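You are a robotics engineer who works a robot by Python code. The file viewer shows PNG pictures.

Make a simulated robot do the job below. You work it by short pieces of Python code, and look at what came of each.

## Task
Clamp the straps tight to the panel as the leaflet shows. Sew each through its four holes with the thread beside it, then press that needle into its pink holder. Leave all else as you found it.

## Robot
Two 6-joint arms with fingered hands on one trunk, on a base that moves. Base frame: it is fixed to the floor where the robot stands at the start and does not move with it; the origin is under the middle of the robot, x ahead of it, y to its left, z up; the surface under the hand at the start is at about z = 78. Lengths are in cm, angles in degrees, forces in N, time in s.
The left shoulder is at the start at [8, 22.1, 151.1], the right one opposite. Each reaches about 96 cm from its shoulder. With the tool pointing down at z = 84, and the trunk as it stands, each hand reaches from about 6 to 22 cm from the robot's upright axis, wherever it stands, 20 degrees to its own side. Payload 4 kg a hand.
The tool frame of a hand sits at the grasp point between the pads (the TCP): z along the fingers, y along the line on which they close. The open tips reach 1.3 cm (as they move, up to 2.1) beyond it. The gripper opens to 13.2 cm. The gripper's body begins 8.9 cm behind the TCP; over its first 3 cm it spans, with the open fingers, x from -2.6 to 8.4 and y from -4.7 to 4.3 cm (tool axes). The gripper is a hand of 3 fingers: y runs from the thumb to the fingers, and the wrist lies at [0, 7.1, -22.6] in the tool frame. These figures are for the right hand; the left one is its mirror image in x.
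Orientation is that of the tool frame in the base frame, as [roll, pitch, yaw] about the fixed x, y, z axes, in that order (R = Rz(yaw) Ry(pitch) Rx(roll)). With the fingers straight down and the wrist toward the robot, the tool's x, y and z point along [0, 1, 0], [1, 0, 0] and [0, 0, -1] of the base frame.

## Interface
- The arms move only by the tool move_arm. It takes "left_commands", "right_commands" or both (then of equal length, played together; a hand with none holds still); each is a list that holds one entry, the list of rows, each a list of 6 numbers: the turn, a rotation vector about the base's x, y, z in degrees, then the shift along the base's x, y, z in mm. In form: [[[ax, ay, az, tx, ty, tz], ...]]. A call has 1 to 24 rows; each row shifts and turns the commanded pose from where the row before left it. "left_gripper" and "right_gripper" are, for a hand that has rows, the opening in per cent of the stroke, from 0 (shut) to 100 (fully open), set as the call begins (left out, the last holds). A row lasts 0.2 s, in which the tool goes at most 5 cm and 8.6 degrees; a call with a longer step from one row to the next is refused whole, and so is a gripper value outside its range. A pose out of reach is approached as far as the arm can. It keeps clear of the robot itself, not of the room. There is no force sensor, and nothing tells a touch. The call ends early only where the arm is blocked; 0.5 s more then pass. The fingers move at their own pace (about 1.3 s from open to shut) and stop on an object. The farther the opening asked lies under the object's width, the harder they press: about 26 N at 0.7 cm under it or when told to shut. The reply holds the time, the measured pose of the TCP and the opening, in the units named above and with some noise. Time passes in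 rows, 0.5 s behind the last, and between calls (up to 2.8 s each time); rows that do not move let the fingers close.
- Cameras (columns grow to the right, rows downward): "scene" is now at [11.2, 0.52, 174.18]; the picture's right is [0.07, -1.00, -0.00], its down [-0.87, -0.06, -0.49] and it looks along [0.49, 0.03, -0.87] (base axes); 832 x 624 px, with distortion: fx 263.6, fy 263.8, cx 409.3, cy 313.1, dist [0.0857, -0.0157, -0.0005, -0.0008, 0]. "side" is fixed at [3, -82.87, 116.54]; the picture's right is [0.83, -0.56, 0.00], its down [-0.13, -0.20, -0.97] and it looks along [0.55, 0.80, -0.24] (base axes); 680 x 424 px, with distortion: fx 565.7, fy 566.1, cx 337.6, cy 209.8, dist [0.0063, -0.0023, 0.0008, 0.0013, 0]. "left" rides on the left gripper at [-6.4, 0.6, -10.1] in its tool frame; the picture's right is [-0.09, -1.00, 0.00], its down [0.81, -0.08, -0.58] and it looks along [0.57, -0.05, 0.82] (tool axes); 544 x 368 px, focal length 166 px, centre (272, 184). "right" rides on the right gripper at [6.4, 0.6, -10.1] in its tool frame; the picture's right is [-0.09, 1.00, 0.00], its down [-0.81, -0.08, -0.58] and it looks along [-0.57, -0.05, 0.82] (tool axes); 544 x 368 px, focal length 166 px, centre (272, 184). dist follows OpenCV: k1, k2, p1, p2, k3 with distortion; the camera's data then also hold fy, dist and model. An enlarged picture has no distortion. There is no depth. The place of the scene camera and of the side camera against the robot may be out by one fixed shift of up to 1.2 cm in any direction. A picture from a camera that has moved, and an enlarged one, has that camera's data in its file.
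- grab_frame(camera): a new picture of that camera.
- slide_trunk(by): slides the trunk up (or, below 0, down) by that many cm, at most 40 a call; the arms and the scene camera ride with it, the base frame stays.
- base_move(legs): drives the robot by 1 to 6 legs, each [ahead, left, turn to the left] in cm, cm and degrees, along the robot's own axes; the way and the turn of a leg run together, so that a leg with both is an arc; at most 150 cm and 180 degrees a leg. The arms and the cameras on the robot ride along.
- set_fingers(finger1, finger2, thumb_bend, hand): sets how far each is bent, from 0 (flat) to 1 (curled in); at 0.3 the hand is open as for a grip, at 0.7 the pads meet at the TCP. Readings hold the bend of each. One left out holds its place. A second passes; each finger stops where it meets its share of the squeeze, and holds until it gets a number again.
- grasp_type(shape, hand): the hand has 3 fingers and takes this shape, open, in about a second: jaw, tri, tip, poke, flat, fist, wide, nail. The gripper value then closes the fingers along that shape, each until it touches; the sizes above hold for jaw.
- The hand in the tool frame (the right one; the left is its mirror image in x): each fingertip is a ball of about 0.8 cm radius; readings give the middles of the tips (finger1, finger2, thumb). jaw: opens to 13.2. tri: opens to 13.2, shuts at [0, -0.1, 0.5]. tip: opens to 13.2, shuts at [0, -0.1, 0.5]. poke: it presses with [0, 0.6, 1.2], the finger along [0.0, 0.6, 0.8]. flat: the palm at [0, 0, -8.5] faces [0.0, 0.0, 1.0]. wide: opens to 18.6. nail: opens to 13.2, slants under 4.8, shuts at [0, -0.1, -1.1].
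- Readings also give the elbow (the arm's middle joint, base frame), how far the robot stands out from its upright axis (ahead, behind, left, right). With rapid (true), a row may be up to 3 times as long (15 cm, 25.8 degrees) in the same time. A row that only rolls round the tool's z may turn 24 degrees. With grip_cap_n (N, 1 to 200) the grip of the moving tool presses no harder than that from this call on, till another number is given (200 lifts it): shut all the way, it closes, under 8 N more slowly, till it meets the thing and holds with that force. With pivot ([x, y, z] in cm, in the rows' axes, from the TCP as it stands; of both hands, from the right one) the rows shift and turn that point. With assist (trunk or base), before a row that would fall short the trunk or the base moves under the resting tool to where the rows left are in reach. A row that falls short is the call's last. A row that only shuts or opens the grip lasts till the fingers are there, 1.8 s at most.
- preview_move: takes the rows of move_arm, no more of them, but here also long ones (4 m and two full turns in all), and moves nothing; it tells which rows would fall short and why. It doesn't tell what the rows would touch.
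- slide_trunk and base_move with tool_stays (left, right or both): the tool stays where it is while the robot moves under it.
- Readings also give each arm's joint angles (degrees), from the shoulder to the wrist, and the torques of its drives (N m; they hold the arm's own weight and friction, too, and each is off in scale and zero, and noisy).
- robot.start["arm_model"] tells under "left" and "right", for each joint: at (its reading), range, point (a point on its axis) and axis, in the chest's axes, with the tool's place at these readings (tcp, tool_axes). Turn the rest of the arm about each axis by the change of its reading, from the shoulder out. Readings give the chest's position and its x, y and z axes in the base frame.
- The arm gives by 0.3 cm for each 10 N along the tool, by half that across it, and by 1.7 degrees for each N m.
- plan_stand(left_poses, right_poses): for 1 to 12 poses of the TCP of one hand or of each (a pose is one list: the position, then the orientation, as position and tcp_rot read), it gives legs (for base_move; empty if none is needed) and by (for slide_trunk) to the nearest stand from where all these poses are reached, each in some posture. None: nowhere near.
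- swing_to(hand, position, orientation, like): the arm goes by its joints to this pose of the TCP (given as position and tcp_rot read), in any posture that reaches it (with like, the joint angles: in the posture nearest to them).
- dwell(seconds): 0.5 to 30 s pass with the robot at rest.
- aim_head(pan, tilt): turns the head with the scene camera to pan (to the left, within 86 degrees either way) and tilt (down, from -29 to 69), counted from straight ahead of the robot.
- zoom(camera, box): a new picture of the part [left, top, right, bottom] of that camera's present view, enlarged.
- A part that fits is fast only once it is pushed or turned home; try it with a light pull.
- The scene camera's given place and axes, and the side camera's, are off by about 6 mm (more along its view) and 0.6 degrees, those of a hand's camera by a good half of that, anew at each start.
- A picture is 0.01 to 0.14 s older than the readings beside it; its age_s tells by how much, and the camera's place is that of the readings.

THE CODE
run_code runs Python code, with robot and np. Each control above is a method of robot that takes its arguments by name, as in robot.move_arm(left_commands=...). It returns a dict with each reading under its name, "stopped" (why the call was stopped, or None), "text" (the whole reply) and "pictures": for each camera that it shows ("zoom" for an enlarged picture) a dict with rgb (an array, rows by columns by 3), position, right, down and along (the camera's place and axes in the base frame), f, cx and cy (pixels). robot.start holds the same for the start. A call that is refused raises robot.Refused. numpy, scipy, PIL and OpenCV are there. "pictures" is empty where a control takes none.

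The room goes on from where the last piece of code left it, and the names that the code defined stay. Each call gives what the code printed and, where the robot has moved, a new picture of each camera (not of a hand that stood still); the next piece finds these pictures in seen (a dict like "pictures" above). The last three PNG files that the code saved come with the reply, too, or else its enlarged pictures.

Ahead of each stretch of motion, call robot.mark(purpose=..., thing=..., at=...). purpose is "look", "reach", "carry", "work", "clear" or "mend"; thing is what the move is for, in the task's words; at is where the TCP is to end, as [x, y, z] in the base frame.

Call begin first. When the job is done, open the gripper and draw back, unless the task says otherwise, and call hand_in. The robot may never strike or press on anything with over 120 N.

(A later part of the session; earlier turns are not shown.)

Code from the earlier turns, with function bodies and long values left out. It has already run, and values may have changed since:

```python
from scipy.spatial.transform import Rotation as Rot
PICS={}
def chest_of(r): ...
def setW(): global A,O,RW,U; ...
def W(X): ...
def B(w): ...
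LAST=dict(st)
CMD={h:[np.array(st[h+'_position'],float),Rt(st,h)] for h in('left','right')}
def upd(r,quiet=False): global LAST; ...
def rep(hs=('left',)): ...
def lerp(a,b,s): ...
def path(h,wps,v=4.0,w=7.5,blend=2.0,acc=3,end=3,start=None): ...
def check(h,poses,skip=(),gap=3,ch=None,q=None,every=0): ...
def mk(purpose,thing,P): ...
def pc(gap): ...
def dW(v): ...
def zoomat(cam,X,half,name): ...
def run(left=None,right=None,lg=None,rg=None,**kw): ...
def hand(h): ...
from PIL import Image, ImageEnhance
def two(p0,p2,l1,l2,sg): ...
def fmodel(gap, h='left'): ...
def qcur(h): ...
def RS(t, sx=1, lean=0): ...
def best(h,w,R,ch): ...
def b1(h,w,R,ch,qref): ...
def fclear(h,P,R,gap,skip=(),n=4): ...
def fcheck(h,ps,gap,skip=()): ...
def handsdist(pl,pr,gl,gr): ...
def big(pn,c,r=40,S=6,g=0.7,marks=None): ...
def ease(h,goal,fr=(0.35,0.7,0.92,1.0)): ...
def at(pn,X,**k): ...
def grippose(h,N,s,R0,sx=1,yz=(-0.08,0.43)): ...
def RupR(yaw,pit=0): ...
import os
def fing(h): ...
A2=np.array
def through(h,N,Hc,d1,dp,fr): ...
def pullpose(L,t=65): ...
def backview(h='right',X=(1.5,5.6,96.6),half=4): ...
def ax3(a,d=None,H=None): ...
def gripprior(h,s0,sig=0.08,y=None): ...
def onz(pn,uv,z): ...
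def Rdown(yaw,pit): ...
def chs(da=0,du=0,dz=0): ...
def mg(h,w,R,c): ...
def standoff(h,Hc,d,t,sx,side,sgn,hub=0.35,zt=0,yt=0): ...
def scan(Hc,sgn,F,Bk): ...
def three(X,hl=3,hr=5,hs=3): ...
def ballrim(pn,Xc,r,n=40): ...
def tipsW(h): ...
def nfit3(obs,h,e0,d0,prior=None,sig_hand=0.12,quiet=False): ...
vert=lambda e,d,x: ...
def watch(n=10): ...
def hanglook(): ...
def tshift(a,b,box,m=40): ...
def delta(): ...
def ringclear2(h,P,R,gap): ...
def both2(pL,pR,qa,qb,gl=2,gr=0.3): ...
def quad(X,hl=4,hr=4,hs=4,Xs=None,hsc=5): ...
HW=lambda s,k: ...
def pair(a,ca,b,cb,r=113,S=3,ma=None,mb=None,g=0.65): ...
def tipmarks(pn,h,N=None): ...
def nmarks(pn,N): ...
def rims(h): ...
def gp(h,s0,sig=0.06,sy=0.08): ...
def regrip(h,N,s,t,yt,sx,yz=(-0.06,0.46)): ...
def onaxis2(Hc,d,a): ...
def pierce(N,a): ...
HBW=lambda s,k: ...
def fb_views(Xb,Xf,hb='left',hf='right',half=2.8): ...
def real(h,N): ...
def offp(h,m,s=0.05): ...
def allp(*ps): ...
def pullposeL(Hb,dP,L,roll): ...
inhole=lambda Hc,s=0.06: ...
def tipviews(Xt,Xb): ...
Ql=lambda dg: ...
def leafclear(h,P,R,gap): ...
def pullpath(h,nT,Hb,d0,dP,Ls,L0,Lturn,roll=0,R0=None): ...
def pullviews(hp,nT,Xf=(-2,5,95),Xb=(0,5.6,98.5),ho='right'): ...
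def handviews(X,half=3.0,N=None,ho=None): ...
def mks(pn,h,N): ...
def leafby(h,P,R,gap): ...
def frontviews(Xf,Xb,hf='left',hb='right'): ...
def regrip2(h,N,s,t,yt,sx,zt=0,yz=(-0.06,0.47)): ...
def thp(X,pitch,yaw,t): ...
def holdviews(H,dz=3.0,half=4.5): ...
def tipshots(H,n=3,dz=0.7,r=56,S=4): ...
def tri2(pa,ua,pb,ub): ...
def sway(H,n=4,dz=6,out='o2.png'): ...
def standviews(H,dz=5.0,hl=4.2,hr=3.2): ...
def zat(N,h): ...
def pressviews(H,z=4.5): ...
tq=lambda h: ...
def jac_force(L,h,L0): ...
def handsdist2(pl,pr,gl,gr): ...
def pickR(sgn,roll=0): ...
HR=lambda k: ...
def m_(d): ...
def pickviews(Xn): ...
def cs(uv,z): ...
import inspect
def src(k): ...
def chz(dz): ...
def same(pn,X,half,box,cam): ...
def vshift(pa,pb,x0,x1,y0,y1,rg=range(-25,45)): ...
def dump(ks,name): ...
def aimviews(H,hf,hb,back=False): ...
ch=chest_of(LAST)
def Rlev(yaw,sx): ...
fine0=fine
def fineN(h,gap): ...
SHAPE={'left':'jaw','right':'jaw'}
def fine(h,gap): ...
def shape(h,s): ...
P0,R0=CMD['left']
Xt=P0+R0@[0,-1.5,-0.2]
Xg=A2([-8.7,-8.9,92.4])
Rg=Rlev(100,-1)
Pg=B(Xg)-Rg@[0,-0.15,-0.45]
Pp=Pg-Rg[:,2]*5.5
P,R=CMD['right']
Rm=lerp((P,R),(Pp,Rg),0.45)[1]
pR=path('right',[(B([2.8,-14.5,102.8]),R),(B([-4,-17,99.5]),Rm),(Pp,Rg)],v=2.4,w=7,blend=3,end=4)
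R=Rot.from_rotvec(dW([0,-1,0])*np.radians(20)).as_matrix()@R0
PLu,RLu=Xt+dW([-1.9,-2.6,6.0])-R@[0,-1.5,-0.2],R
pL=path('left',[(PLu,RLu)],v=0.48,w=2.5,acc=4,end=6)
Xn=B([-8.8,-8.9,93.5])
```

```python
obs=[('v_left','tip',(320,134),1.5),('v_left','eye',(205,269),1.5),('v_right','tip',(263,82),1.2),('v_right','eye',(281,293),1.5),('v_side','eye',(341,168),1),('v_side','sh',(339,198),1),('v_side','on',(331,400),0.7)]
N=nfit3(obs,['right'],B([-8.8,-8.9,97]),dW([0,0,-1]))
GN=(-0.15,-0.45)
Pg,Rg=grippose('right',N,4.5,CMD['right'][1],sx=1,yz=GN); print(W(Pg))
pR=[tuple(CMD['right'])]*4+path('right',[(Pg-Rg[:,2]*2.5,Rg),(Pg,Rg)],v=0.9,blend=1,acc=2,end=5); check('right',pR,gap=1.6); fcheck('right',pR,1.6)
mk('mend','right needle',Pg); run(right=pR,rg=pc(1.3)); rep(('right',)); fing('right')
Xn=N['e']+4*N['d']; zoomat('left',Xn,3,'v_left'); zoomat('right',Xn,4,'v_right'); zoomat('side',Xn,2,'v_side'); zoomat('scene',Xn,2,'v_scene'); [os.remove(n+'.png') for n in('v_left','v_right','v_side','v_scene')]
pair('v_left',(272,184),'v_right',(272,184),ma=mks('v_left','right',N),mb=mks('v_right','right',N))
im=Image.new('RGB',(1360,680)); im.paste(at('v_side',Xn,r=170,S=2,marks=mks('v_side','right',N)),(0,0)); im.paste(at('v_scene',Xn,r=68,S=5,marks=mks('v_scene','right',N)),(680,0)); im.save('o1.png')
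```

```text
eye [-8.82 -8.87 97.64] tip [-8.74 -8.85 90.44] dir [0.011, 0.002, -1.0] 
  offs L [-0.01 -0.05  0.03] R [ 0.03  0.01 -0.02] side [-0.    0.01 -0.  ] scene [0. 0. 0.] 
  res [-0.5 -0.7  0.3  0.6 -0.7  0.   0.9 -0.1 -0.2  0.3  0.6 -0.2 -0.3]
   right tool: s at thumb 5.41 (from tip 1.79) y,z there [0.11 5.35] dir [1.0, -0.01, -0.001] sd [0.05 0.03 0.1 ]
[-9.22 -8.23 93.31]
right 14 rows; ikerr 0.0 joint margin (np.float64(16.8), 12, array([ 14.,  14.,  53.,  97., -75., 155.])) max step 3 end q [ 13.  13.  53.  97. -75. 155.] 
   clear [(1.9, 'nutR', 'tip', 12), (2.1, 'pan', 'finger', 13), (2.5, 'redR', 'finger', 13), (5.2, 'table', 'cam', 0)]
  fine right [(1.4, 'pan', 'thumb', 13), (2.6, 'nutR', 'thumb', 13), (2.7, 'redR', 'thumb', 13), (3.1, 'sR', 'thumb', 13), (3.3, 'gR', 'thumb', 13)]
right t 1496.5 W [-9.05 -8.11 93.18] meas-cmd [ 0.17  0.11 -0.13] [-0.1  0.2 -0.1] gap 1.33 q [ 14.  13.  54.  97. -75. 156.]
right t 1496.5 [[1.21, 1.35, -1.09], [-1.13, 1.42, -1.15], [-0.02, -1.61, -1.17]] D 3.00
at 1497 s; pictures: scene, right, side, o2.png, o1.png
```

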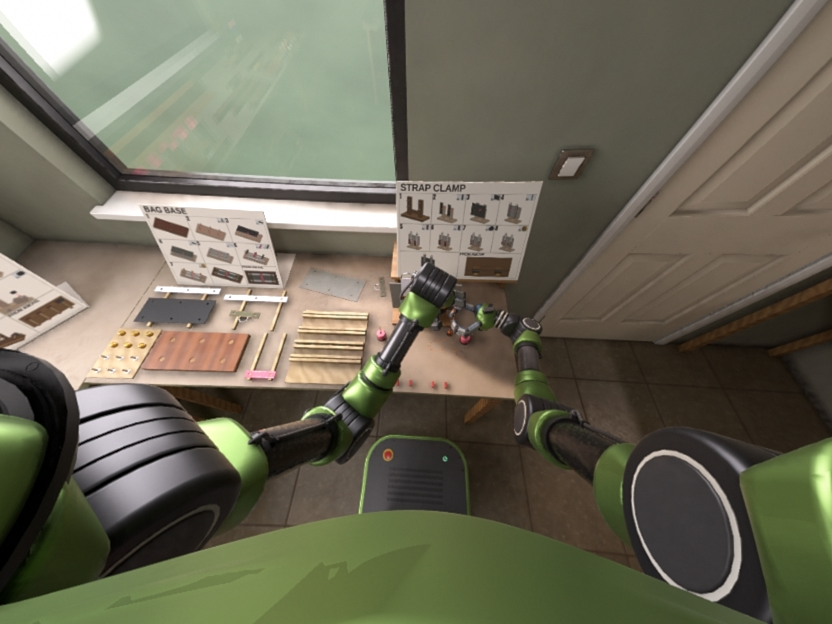

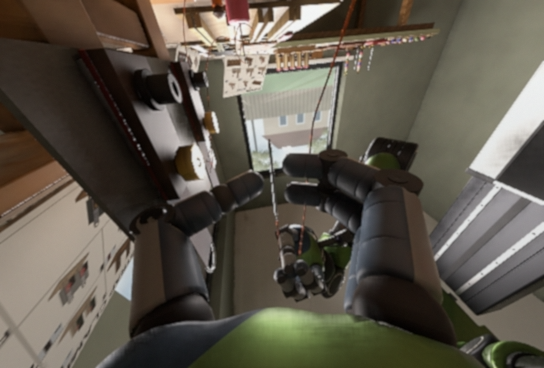

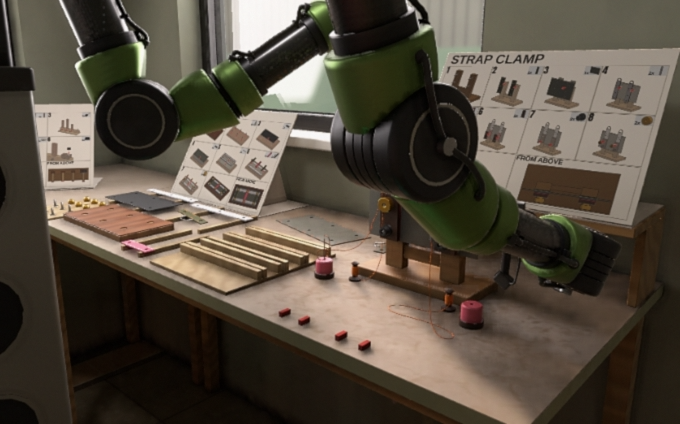

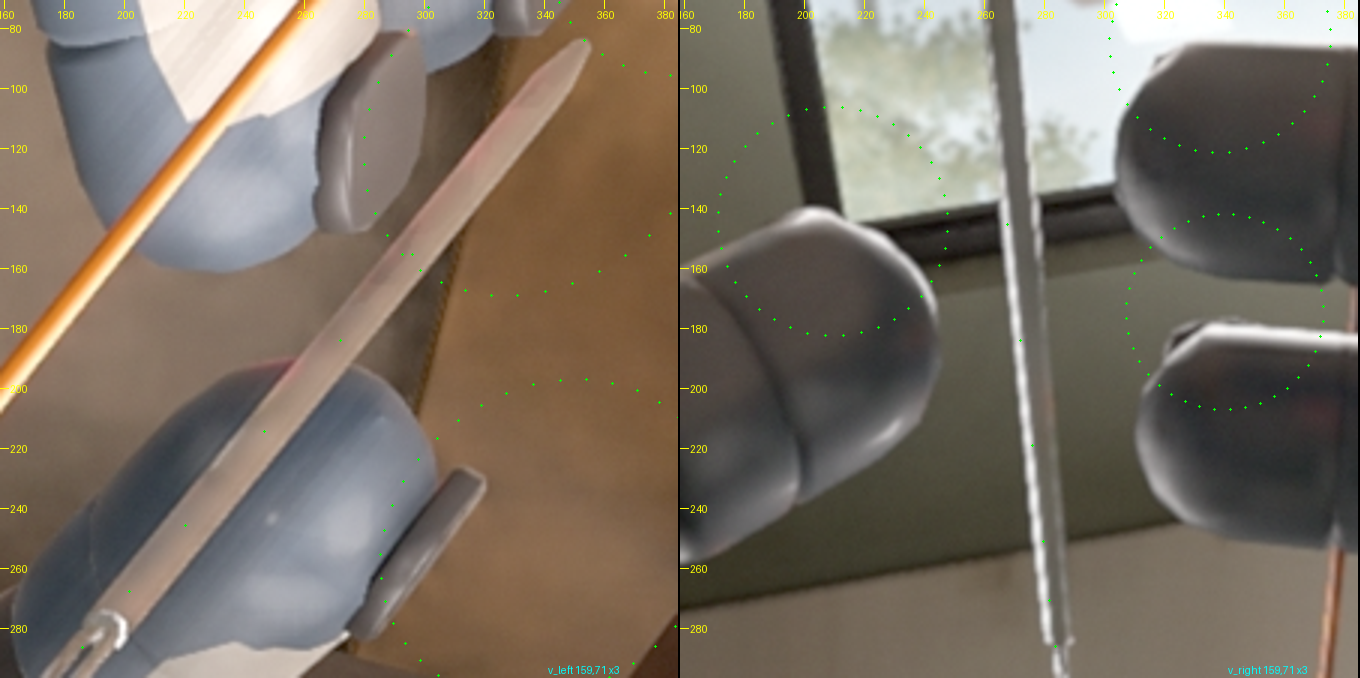

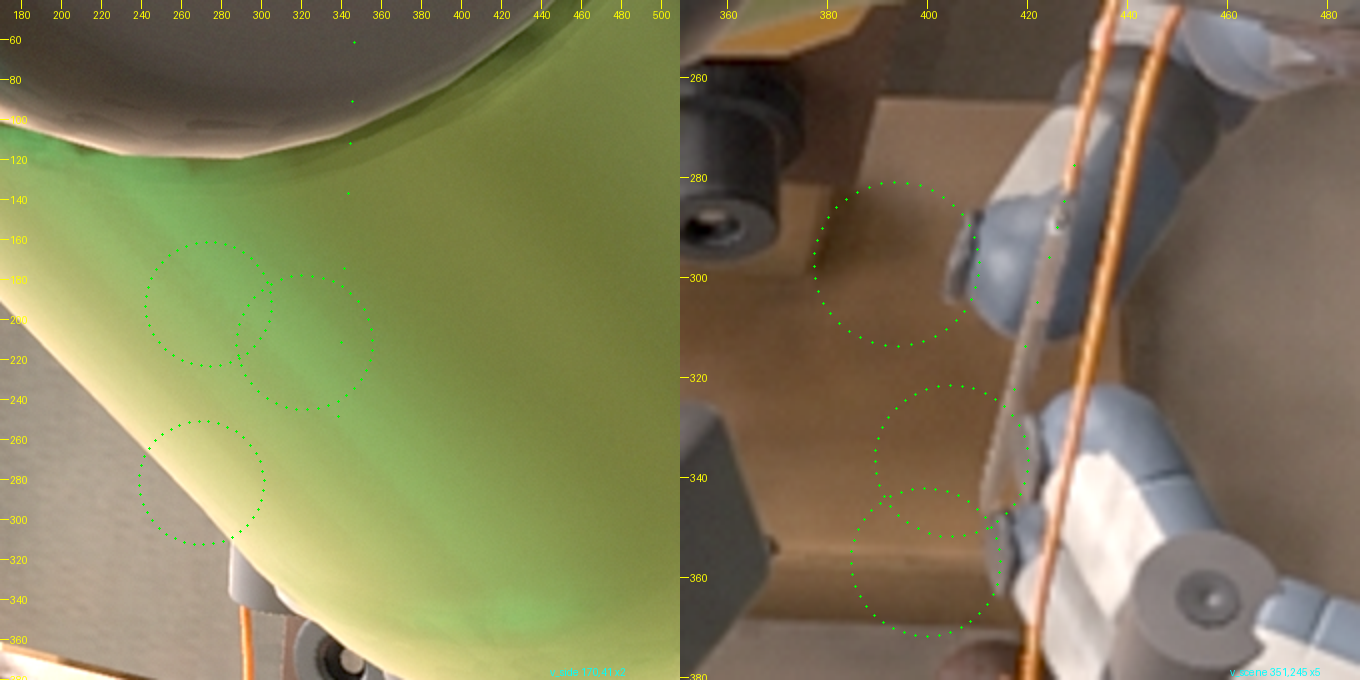

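```python
rims0=rims
def rims(h):
    if SHAPE[h]!='nail': return rims0(h)
    f=A2(LAST[h+'_fingertips']); g=(f[:2,1].mean()-f[2,1]-1.7); m=1 if h=='right' else -1; y0=(f[:2,1].mean()+f[2,1])/2 if g<0 else -0.05
    return ('rim',h,(1.2*m,y0+g/2+0.85,-1.1),0.8),('rim',h,(-1.2*m,y0+g/2+0.85,-1.1),0.8),('rim',h,(0,y0-g/2-0.85,-1.22),0.87)
def mks(pn,h,N):
    P,R=hand(h); off=N['off'].get(PICS[pn]['cam'],0)
    return [ballrim(pn,P+N['off'].get(h,0)-off+R@A2(r[2]),r[3]) for r in rims(h)]+[np.array([N['e']+s*N['d']-off for s in(0,0.78,2,3,4,5,6,7.2)])]
fc,fb,th=rims('right')
obs=[('v_left','tip',(353,85),1.5),('v_left','sh',(193,281),1.5),('v_left','on',(272,184)),('v_right','on',(268,100)),('v_right','sh',(284,283),1.5),('v_scene','sh',(426,289),0.8),('v_scene','tip',(411.5,347),0.8)]
obs+=[('v_left',fb,p,1.5) for p in((228,161),(200,149),(258,152))]+[('v_left',th,p,1.5) for p in((268,191),(291,203),(303,224))]+[('v_scene',th,p,0.6) for p in((424,312),(412,306))]+[('v_scene',fb,p,0.6) for p in((436,321.5),(424,327))]
N=nfit3(obs,['right'],N['e'],N['d'],sig_hand=0.2); yz=zat(N,'right')
pair('v_left',(272,184),'v_right',(272,184),ma=mks('v_left','right',N),mb=mks('v_right','right',N)); os.replace('o2.png','o1.png')
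P,R=CMD['right']; dz=yz[1]+0.45
if abs(dz)>0.09: run(right=ease('right',(P+R@[0,yz[0]+0.15,dz],R),(0.5,0.9,1.0))); print('moved',dz)
if abs(dz)<0.4:
    run(right=[tuple(CMD['right'])]*2,rg=0,grip_cap_n=6); fing('right')
    zoomat('left',Xn,3,'v_left'); zoomat('right',Xn,4,'v_right'); os.remove('v_left.png'); os.remove('v_right.png'); pair('v_left',(272,184),'v_right',(272,184))
```

```text
eye [-8.88 -8.84 97.52] tip [-8.94 -8.82 90.32] dir [-0.008, 0.002, -1.0] 
  offs L [-0.03 -0.03  0.  ] R [-0.05 -0.   -0.02] side [-0.  0.  0.] scene [0.08 0.03 0.02] 
  res [ 0.3  0.1  0.4 -0.1 -0.5 -0.5 -0.  -0.4  1.4 -0.4  0.9 -0.9  0.  -1.9  0.7 -1.1 -0.6  0.6 -1.8 -1.5 -1.3 -0.7]
   right tool: s at thumb 4.37 (from tip 2.83) y,z there [-0.09 -0.62] dir [1.0, 0.016, 0.004] sd [0.04 0.02 0.03]
moved -0.17051176793363781
right t 1498.3 [[1.21, 0.5, -1.09], [-1.19, 0.59, -1.06], [-0.01, -0.59, -1.33]] D 1.13
at 1499 s; pictures: scene, right, side, o1.png, o2.png
```

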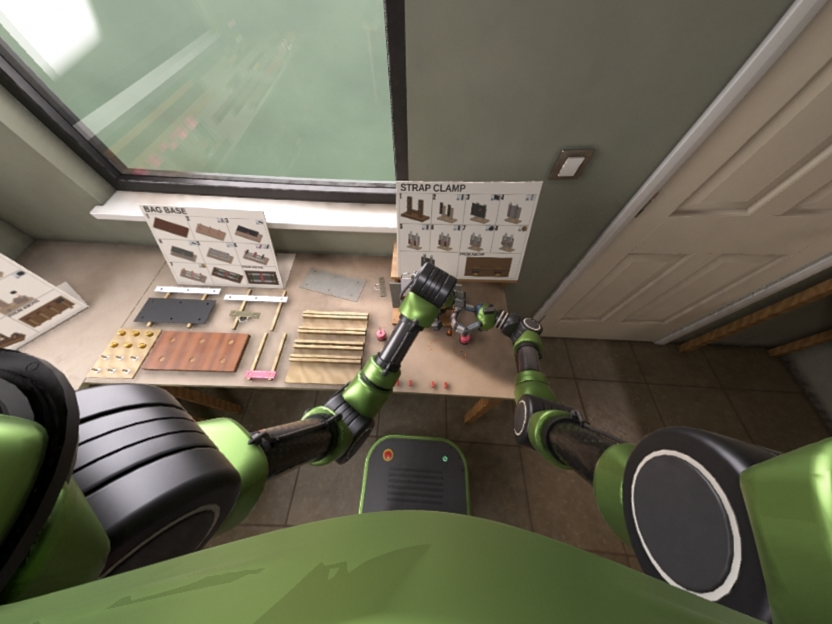

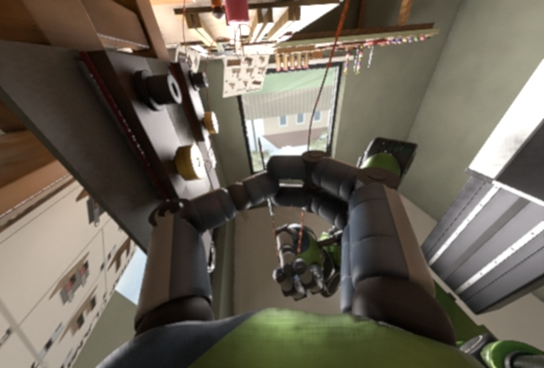

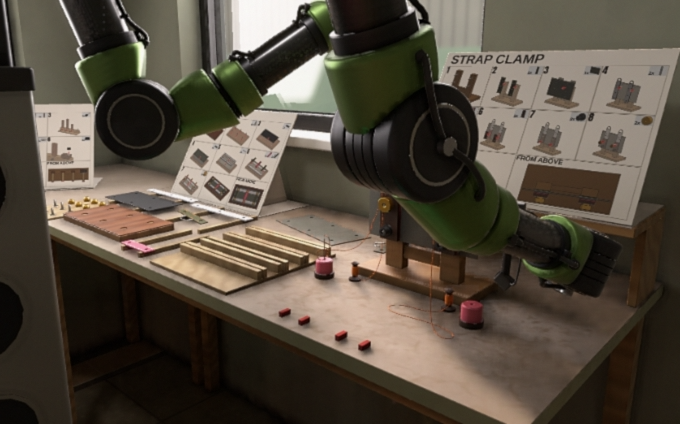

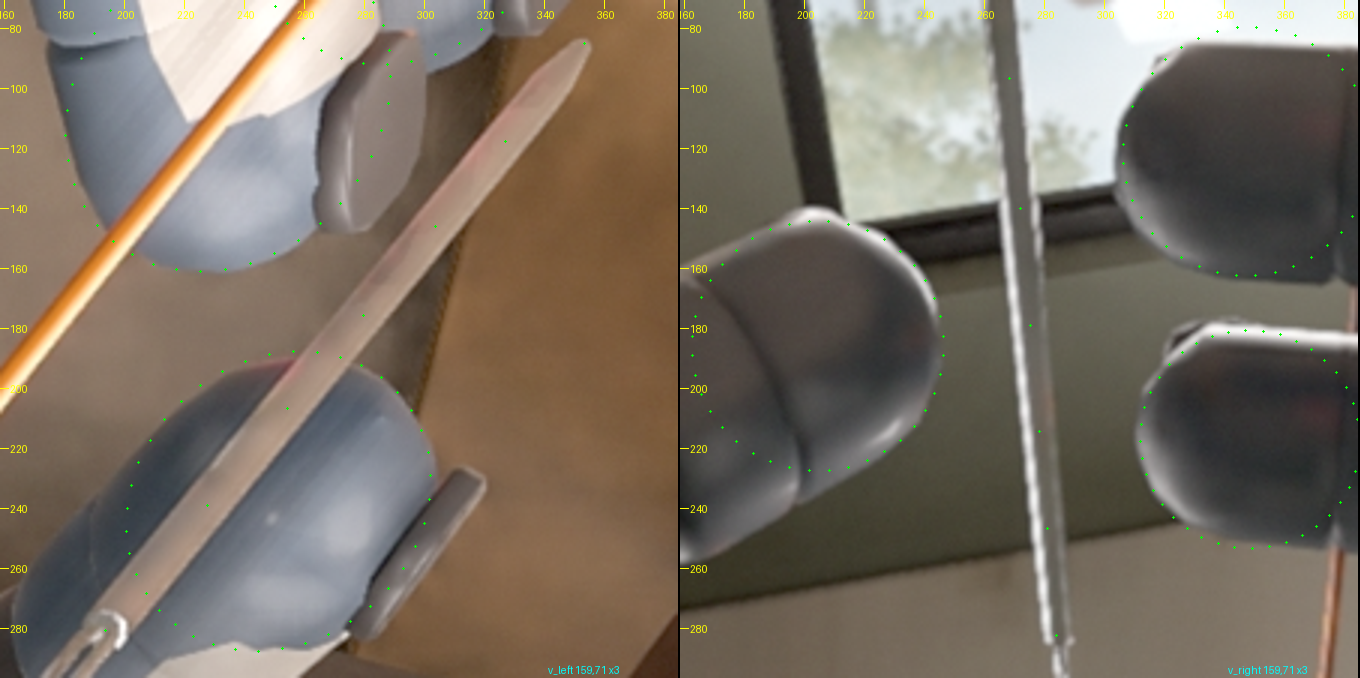

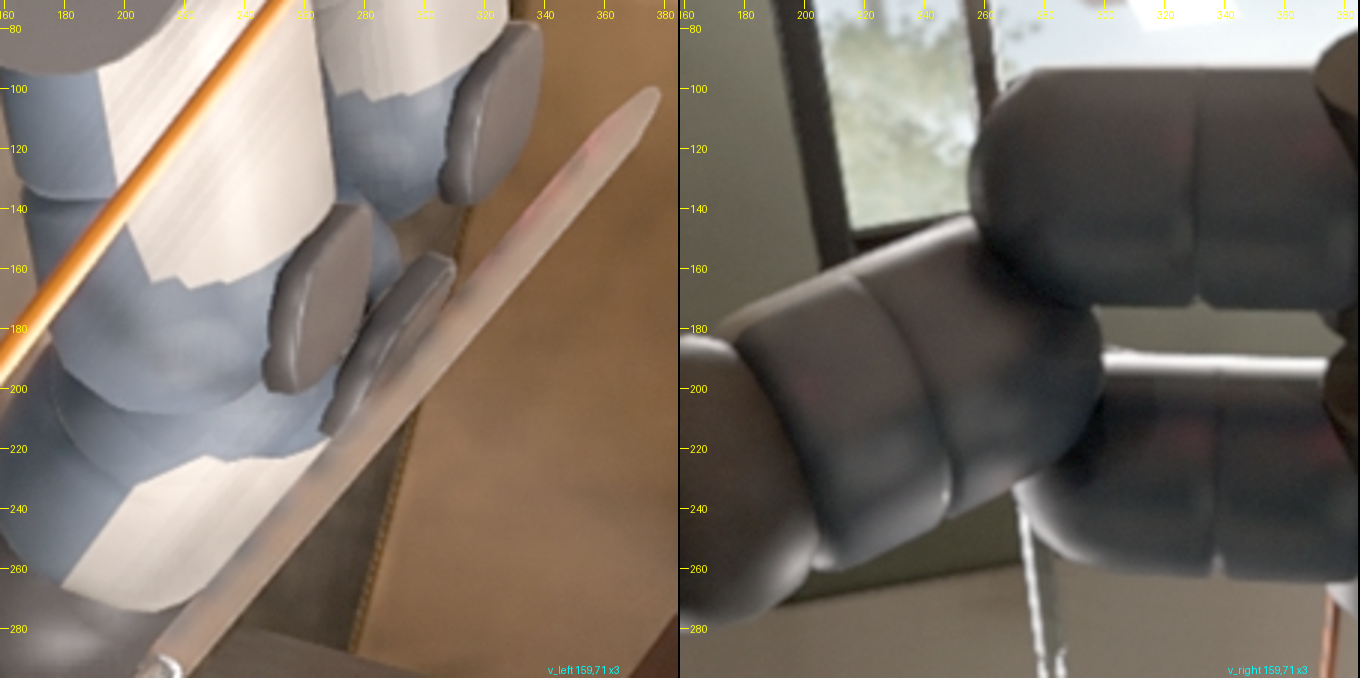

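```python
P,R=CMD['right']
run(right=[(P,R)]*4+ease('right',(P+R@[-0.05,0.85,-0.06],R),(0.1,0.25,0.45,0.65,0.82,0.94,1.0,1.0)),rg=pc(0.55)); fing('right'); rep(('right',))
def nailviews(Xn,N=None,h='right',half=3):
    zoomat('left',Xn,half,'v_left'); zoomat('right',Xn,4,'v_right'); zoomat('scene',Xn,2,'v_scene'); [os.remove(n+'.png') for n in('v_left','v_right','v_scene')]; pair('v_left',(272,184),'v_right',(272,184)); at('v_scene',Xn,r=56,S=6).save('o1.png')
nailviews(Xn)
```

```text
right t 1504.8 [[1.15, 1.13, -1.14], [-1.23, 1.07, -1.09], [0.02, -1.27, -1.18]] D 2.37
right t 1504.8 W [-9.9  -8.65 93.2 ] meas-cmd [ 0.18 -0.04 -0.15] [-0.   0.3 -0.1] gap 0.53 q [ 14.  12.  56.  96. -76. 156.]
at 1506 s; pictures: scene, right, side, o2.png, o1.png
```

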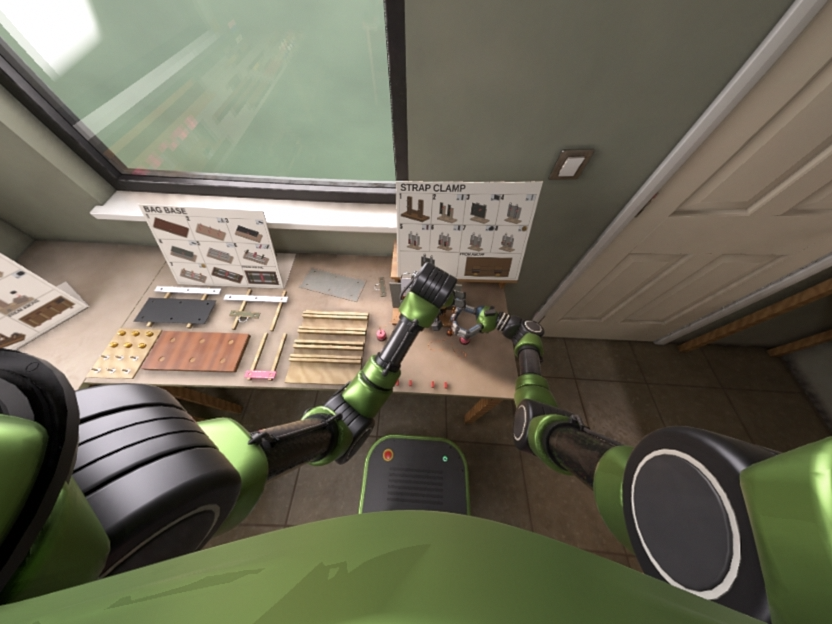

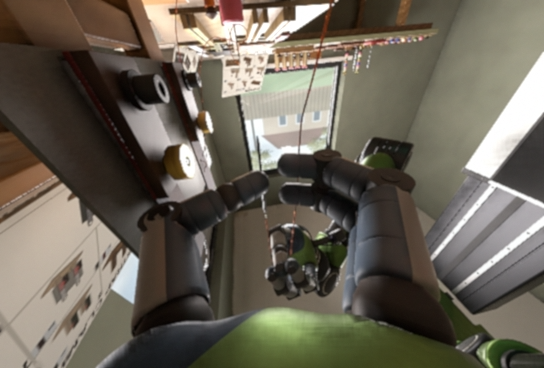

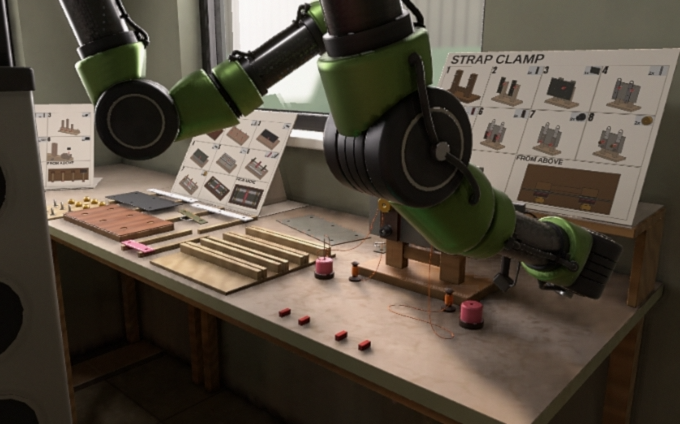

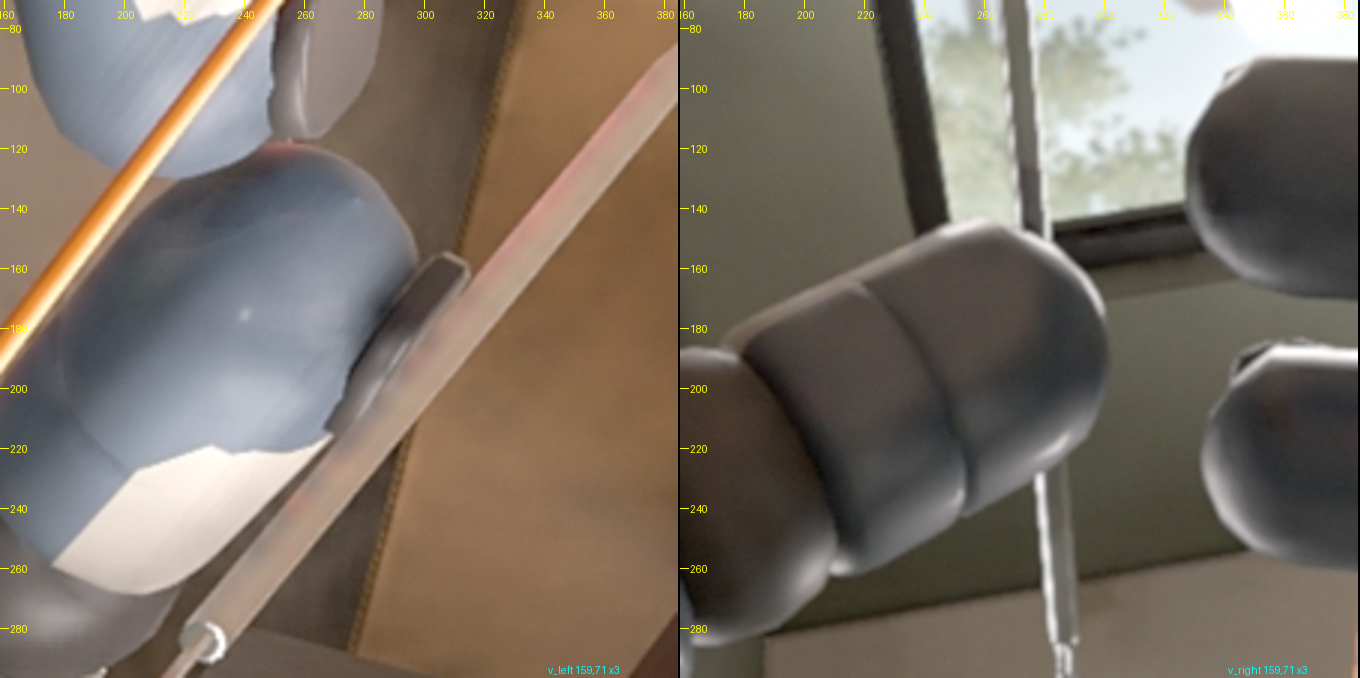

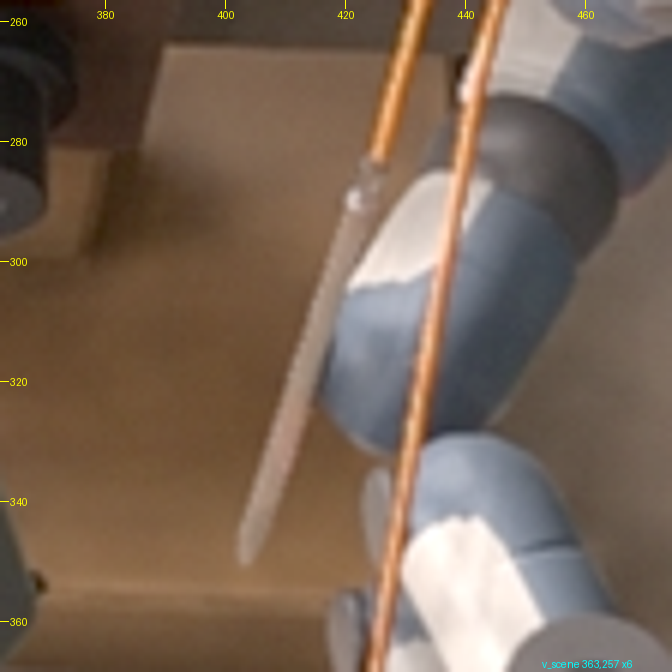

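```python
P,R=CMD['right']; T=lambda y,z:(P+R@[0,y,z],R)
run(right=[T(-0.1,-0.25),T(-0.3,-0.55),T(-0.6,-0.65),T(-0.85,-0.6),T(-0.9,-0.4),T(-0.9,-0.15),T(-0.85,0.0),T(-0.85,0.05)]+[T(-0.85,0.05)]*3); rep(('right',))
zoomat('left',Xn,3,'a_left'); zoomat('scene',Xn,2,'a_scene'); os.remove('a_left.png'); os.remove('a_scene.png'); Nn={'e':N['e'],'d':N['d'],'off':N['off']}
im=Image.new('RGB',(1360,680)); im.paste(big('a_left',(272,184),r=113,S=3,marks=mks('a_left','right',N)),(0,0)); im.paste(at('a_scene',Xn,r=56,S=6),(680,0)); im.save('o3.png')
Pr,Rr=real('right',N); print('free needle in tool',(Rr.T@(N['e']+4.4*N['d']-Pr)).round(2))
run(right=[T(y,0.05) for y in(-0.78,-0.66,-0.54,-0.42,-0.3,-0.2,-0.1,-0.03,0,0)]); Pr,Rr=real('right',N); print('free needle in tool',(Rr.T@(N['e']+4.4*N['d']-Pr)).round(2))
nailviews(Xn)
```

```text
right t 1511.0 W [-9.11 -8.35 93.42] meas-cmd [0.13 0.06 0.06] [-0.   0.3 -0.1] gap 0.53 q [ 14.  13.  54.  97. -75. 156.]
free needle in tool [ 0.15 -0.21 -0.39]
free needle in tool [-0.04 -1.05 -0.33]
at 1516 s; pictures: scene, side, o3.png, o2.png, o1.png
```

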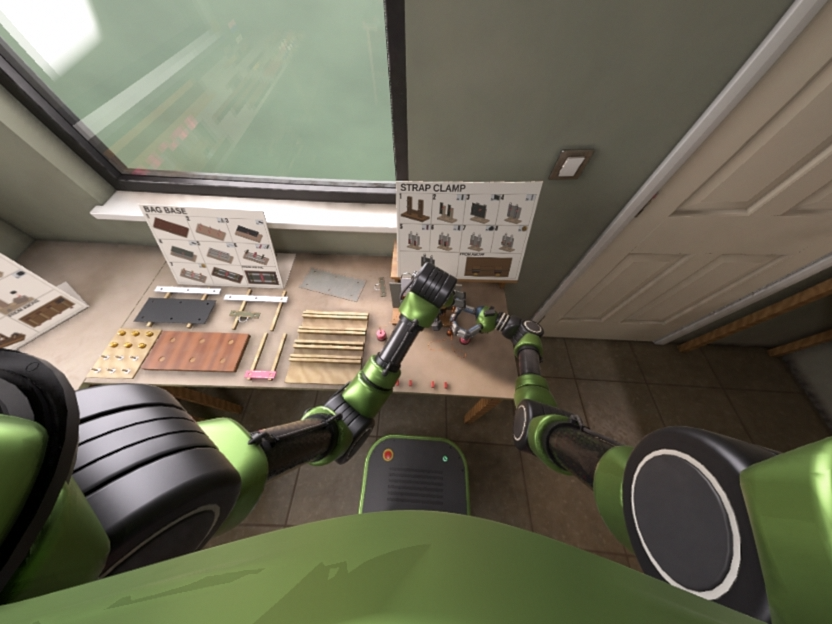

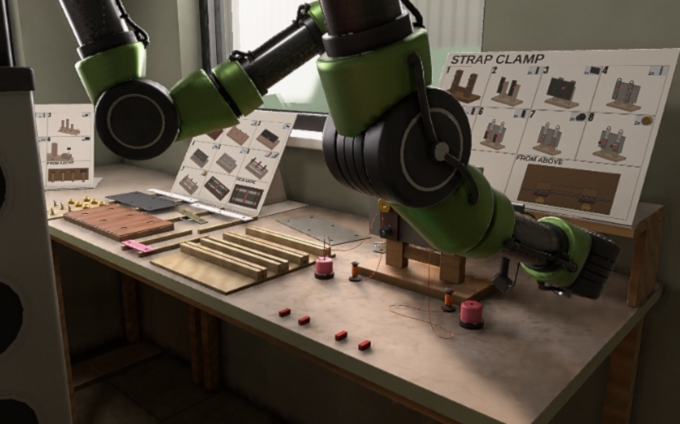

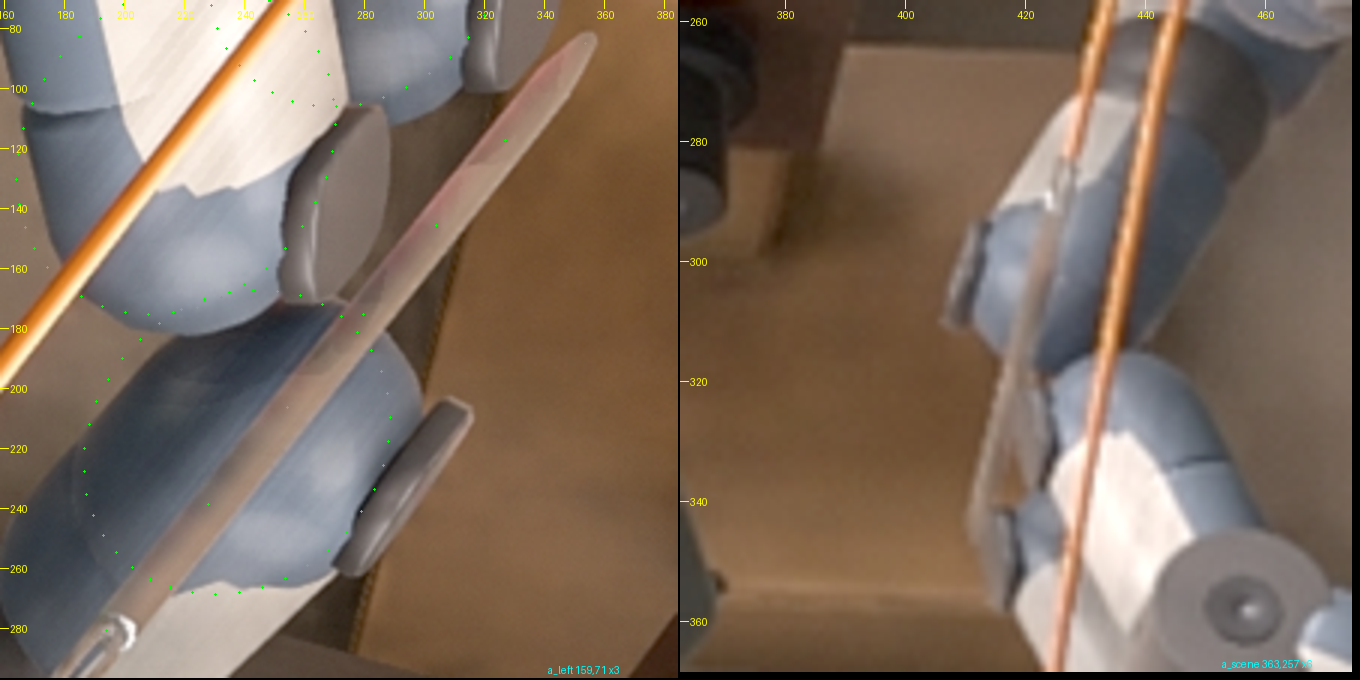

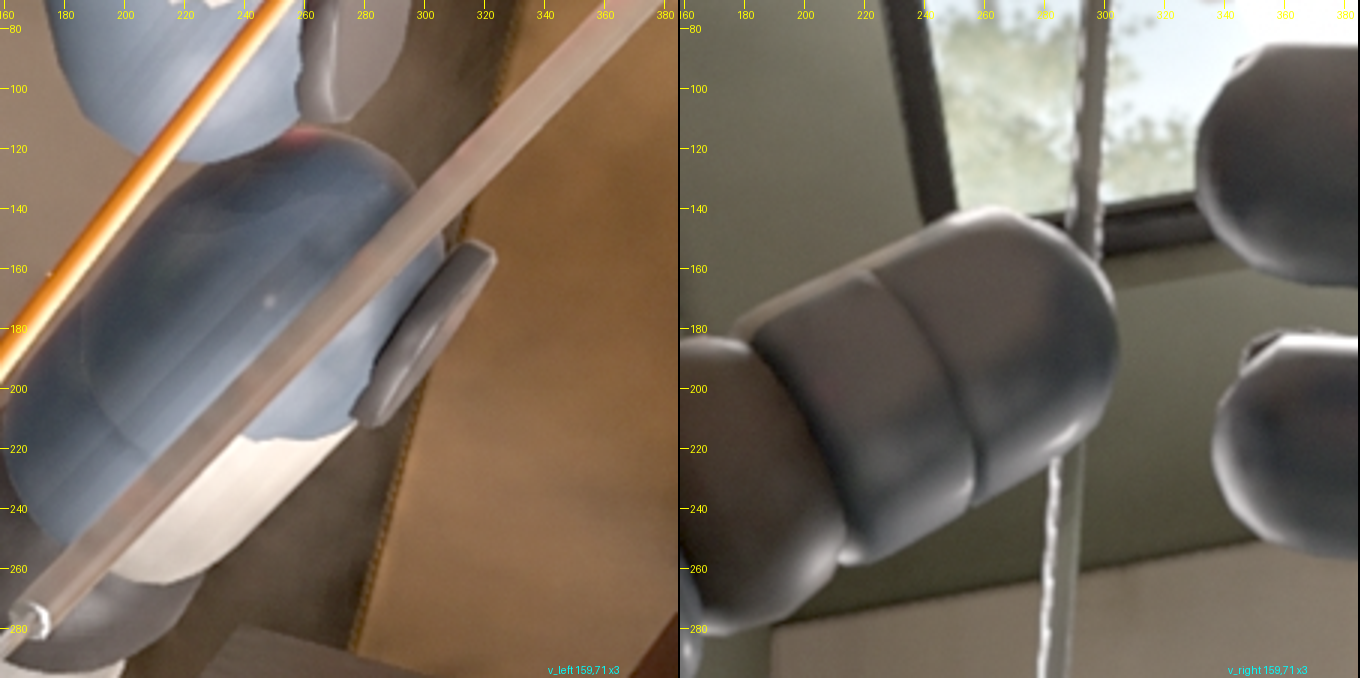

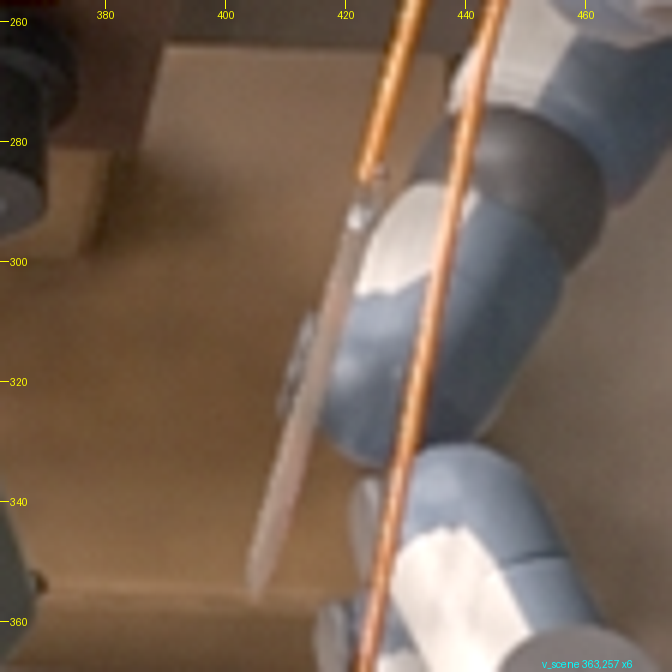

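```python
for i in range(4):
    zoomat('left',Xn,3,'a_left'); os.remove('a_left.png'); c=[same('a_left',Xn,3,(150,60,400,300),'left') for _ in range(2)]; print(c)
    if max(c)<0.2: break
    upd(robot.dwell(seconds=2.0))
pair('a_left',(272,184),'t_',(272,184)); os.replace('o2.png','o3.png')
if max(c)<0.3:
    P,R=CMD['right']
    run(right=[(P,R)]*6,rg=0,grip_cap_n=1.5); fing('right')
    run(right=[(P,R)]*3,rg=0,grip_cap_n=6); fing('right')
nailviews(Xn)
```

```text
[0.36, 0.93]
[1.95, 1.78]
[1.8, 1.37]
[1.86, 1.26]
at 1532 s; pictures: scene, side, o3.png, o2.png, o1.png
```

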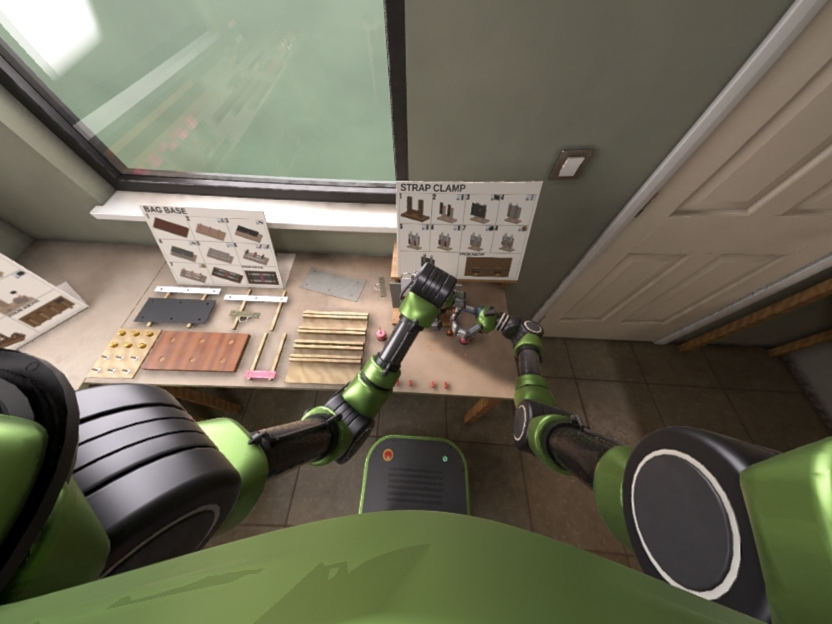

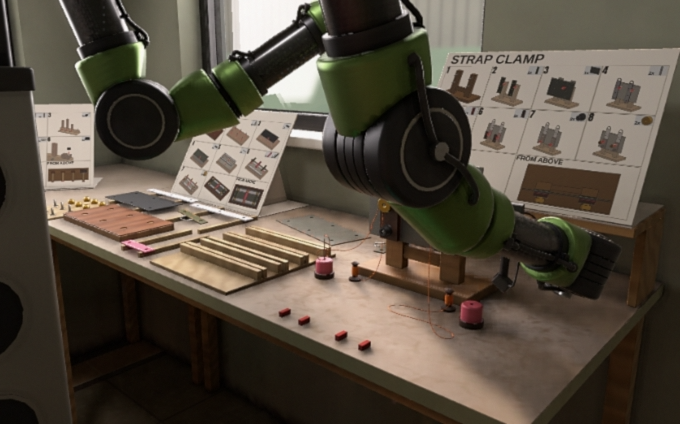

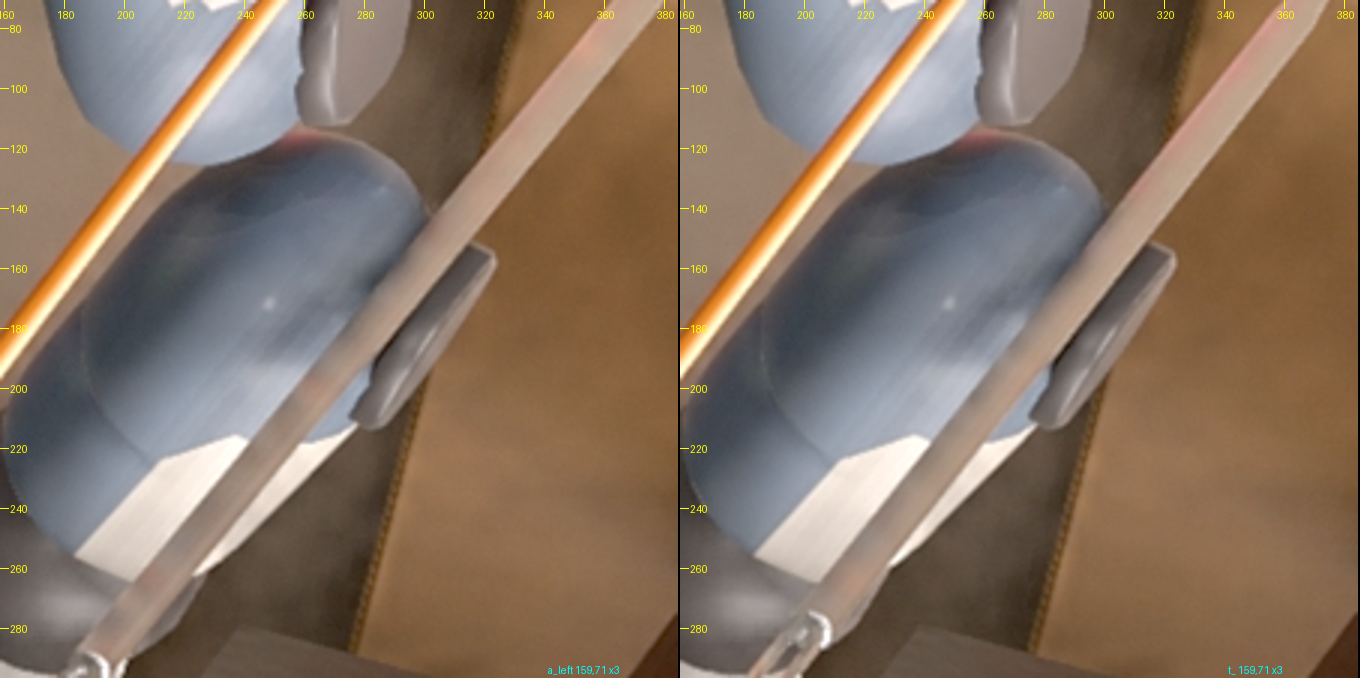

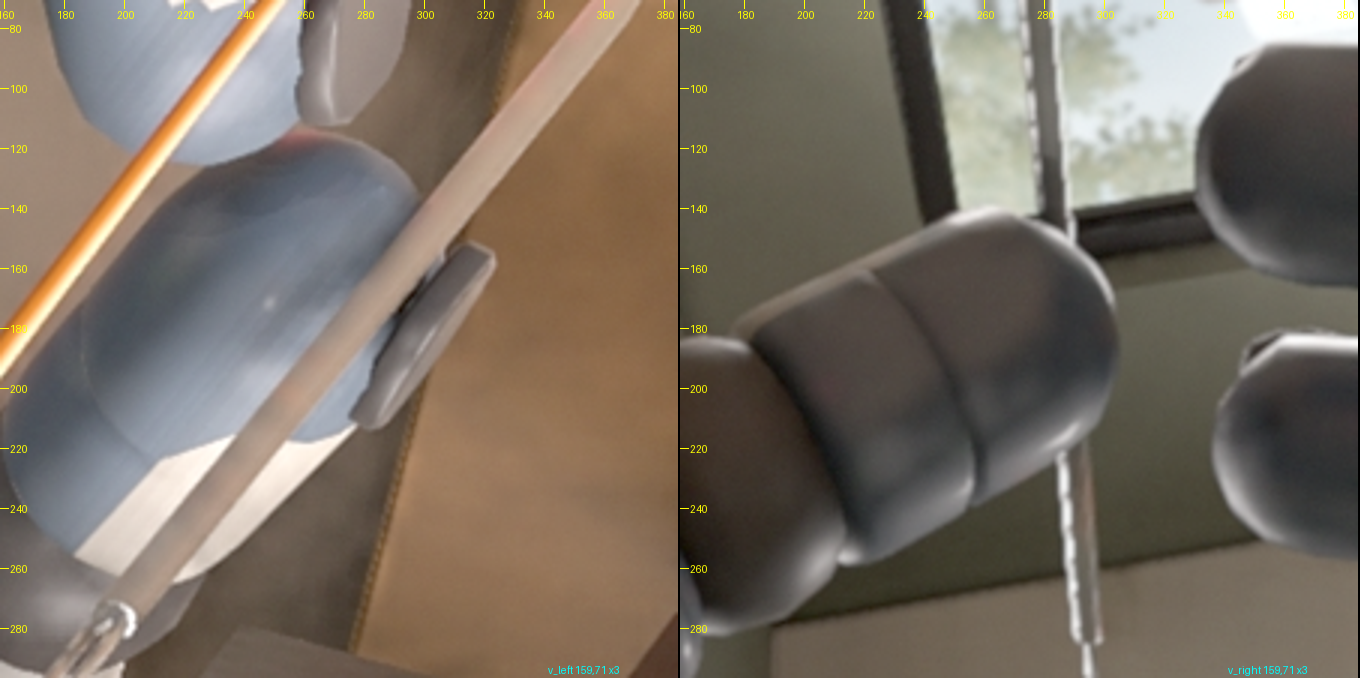

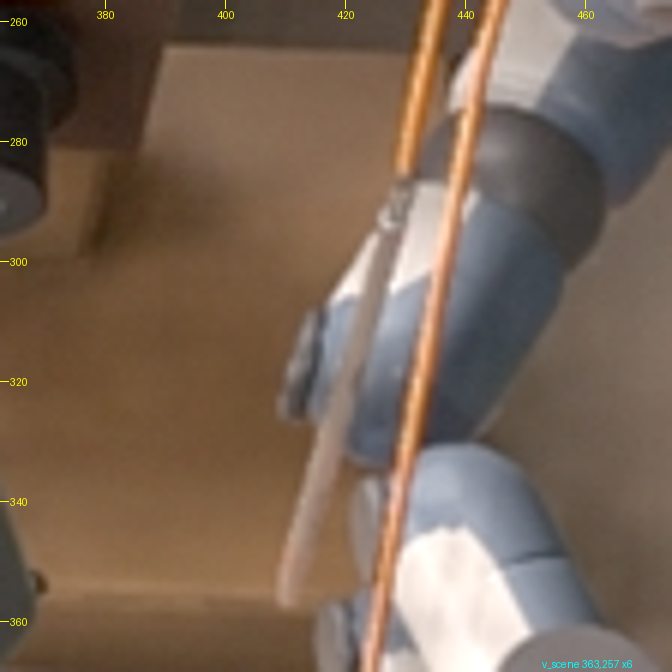

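```python
P,R=CMD['right']
run(right=[(P,R)]*6,rg=0,grip_cap_n=2); fing('right'); zoomat('left',Xn,3,'a_left'); os.remove('a_left.png')
run(right=[(P,R)]*3,rg=0,grip_cap_n=6); fing('right'); zoomat('left',Xn,3,'b_left'); os.remove('b_left.png')
pair('a_left',(272,184),'b_left',(272,184)); os.replace('o2.png','o3.png')
nailviews(Xn)
```

```text
right t 1537.0 [[1.18, 0.48, -1.13], [-1.2, 0.52, -1.12], [-0.02, -0.59, -1.22]] D 1.09
right t 1538.1 [[1.17, 0.42, -1.25], [-1.21, 0.36, -1.23], [0.05, -0.5, -1.3]] D 0.89
at 1540 s; pictures: scene, right, side, o3.png, o2.png, o1.png
```

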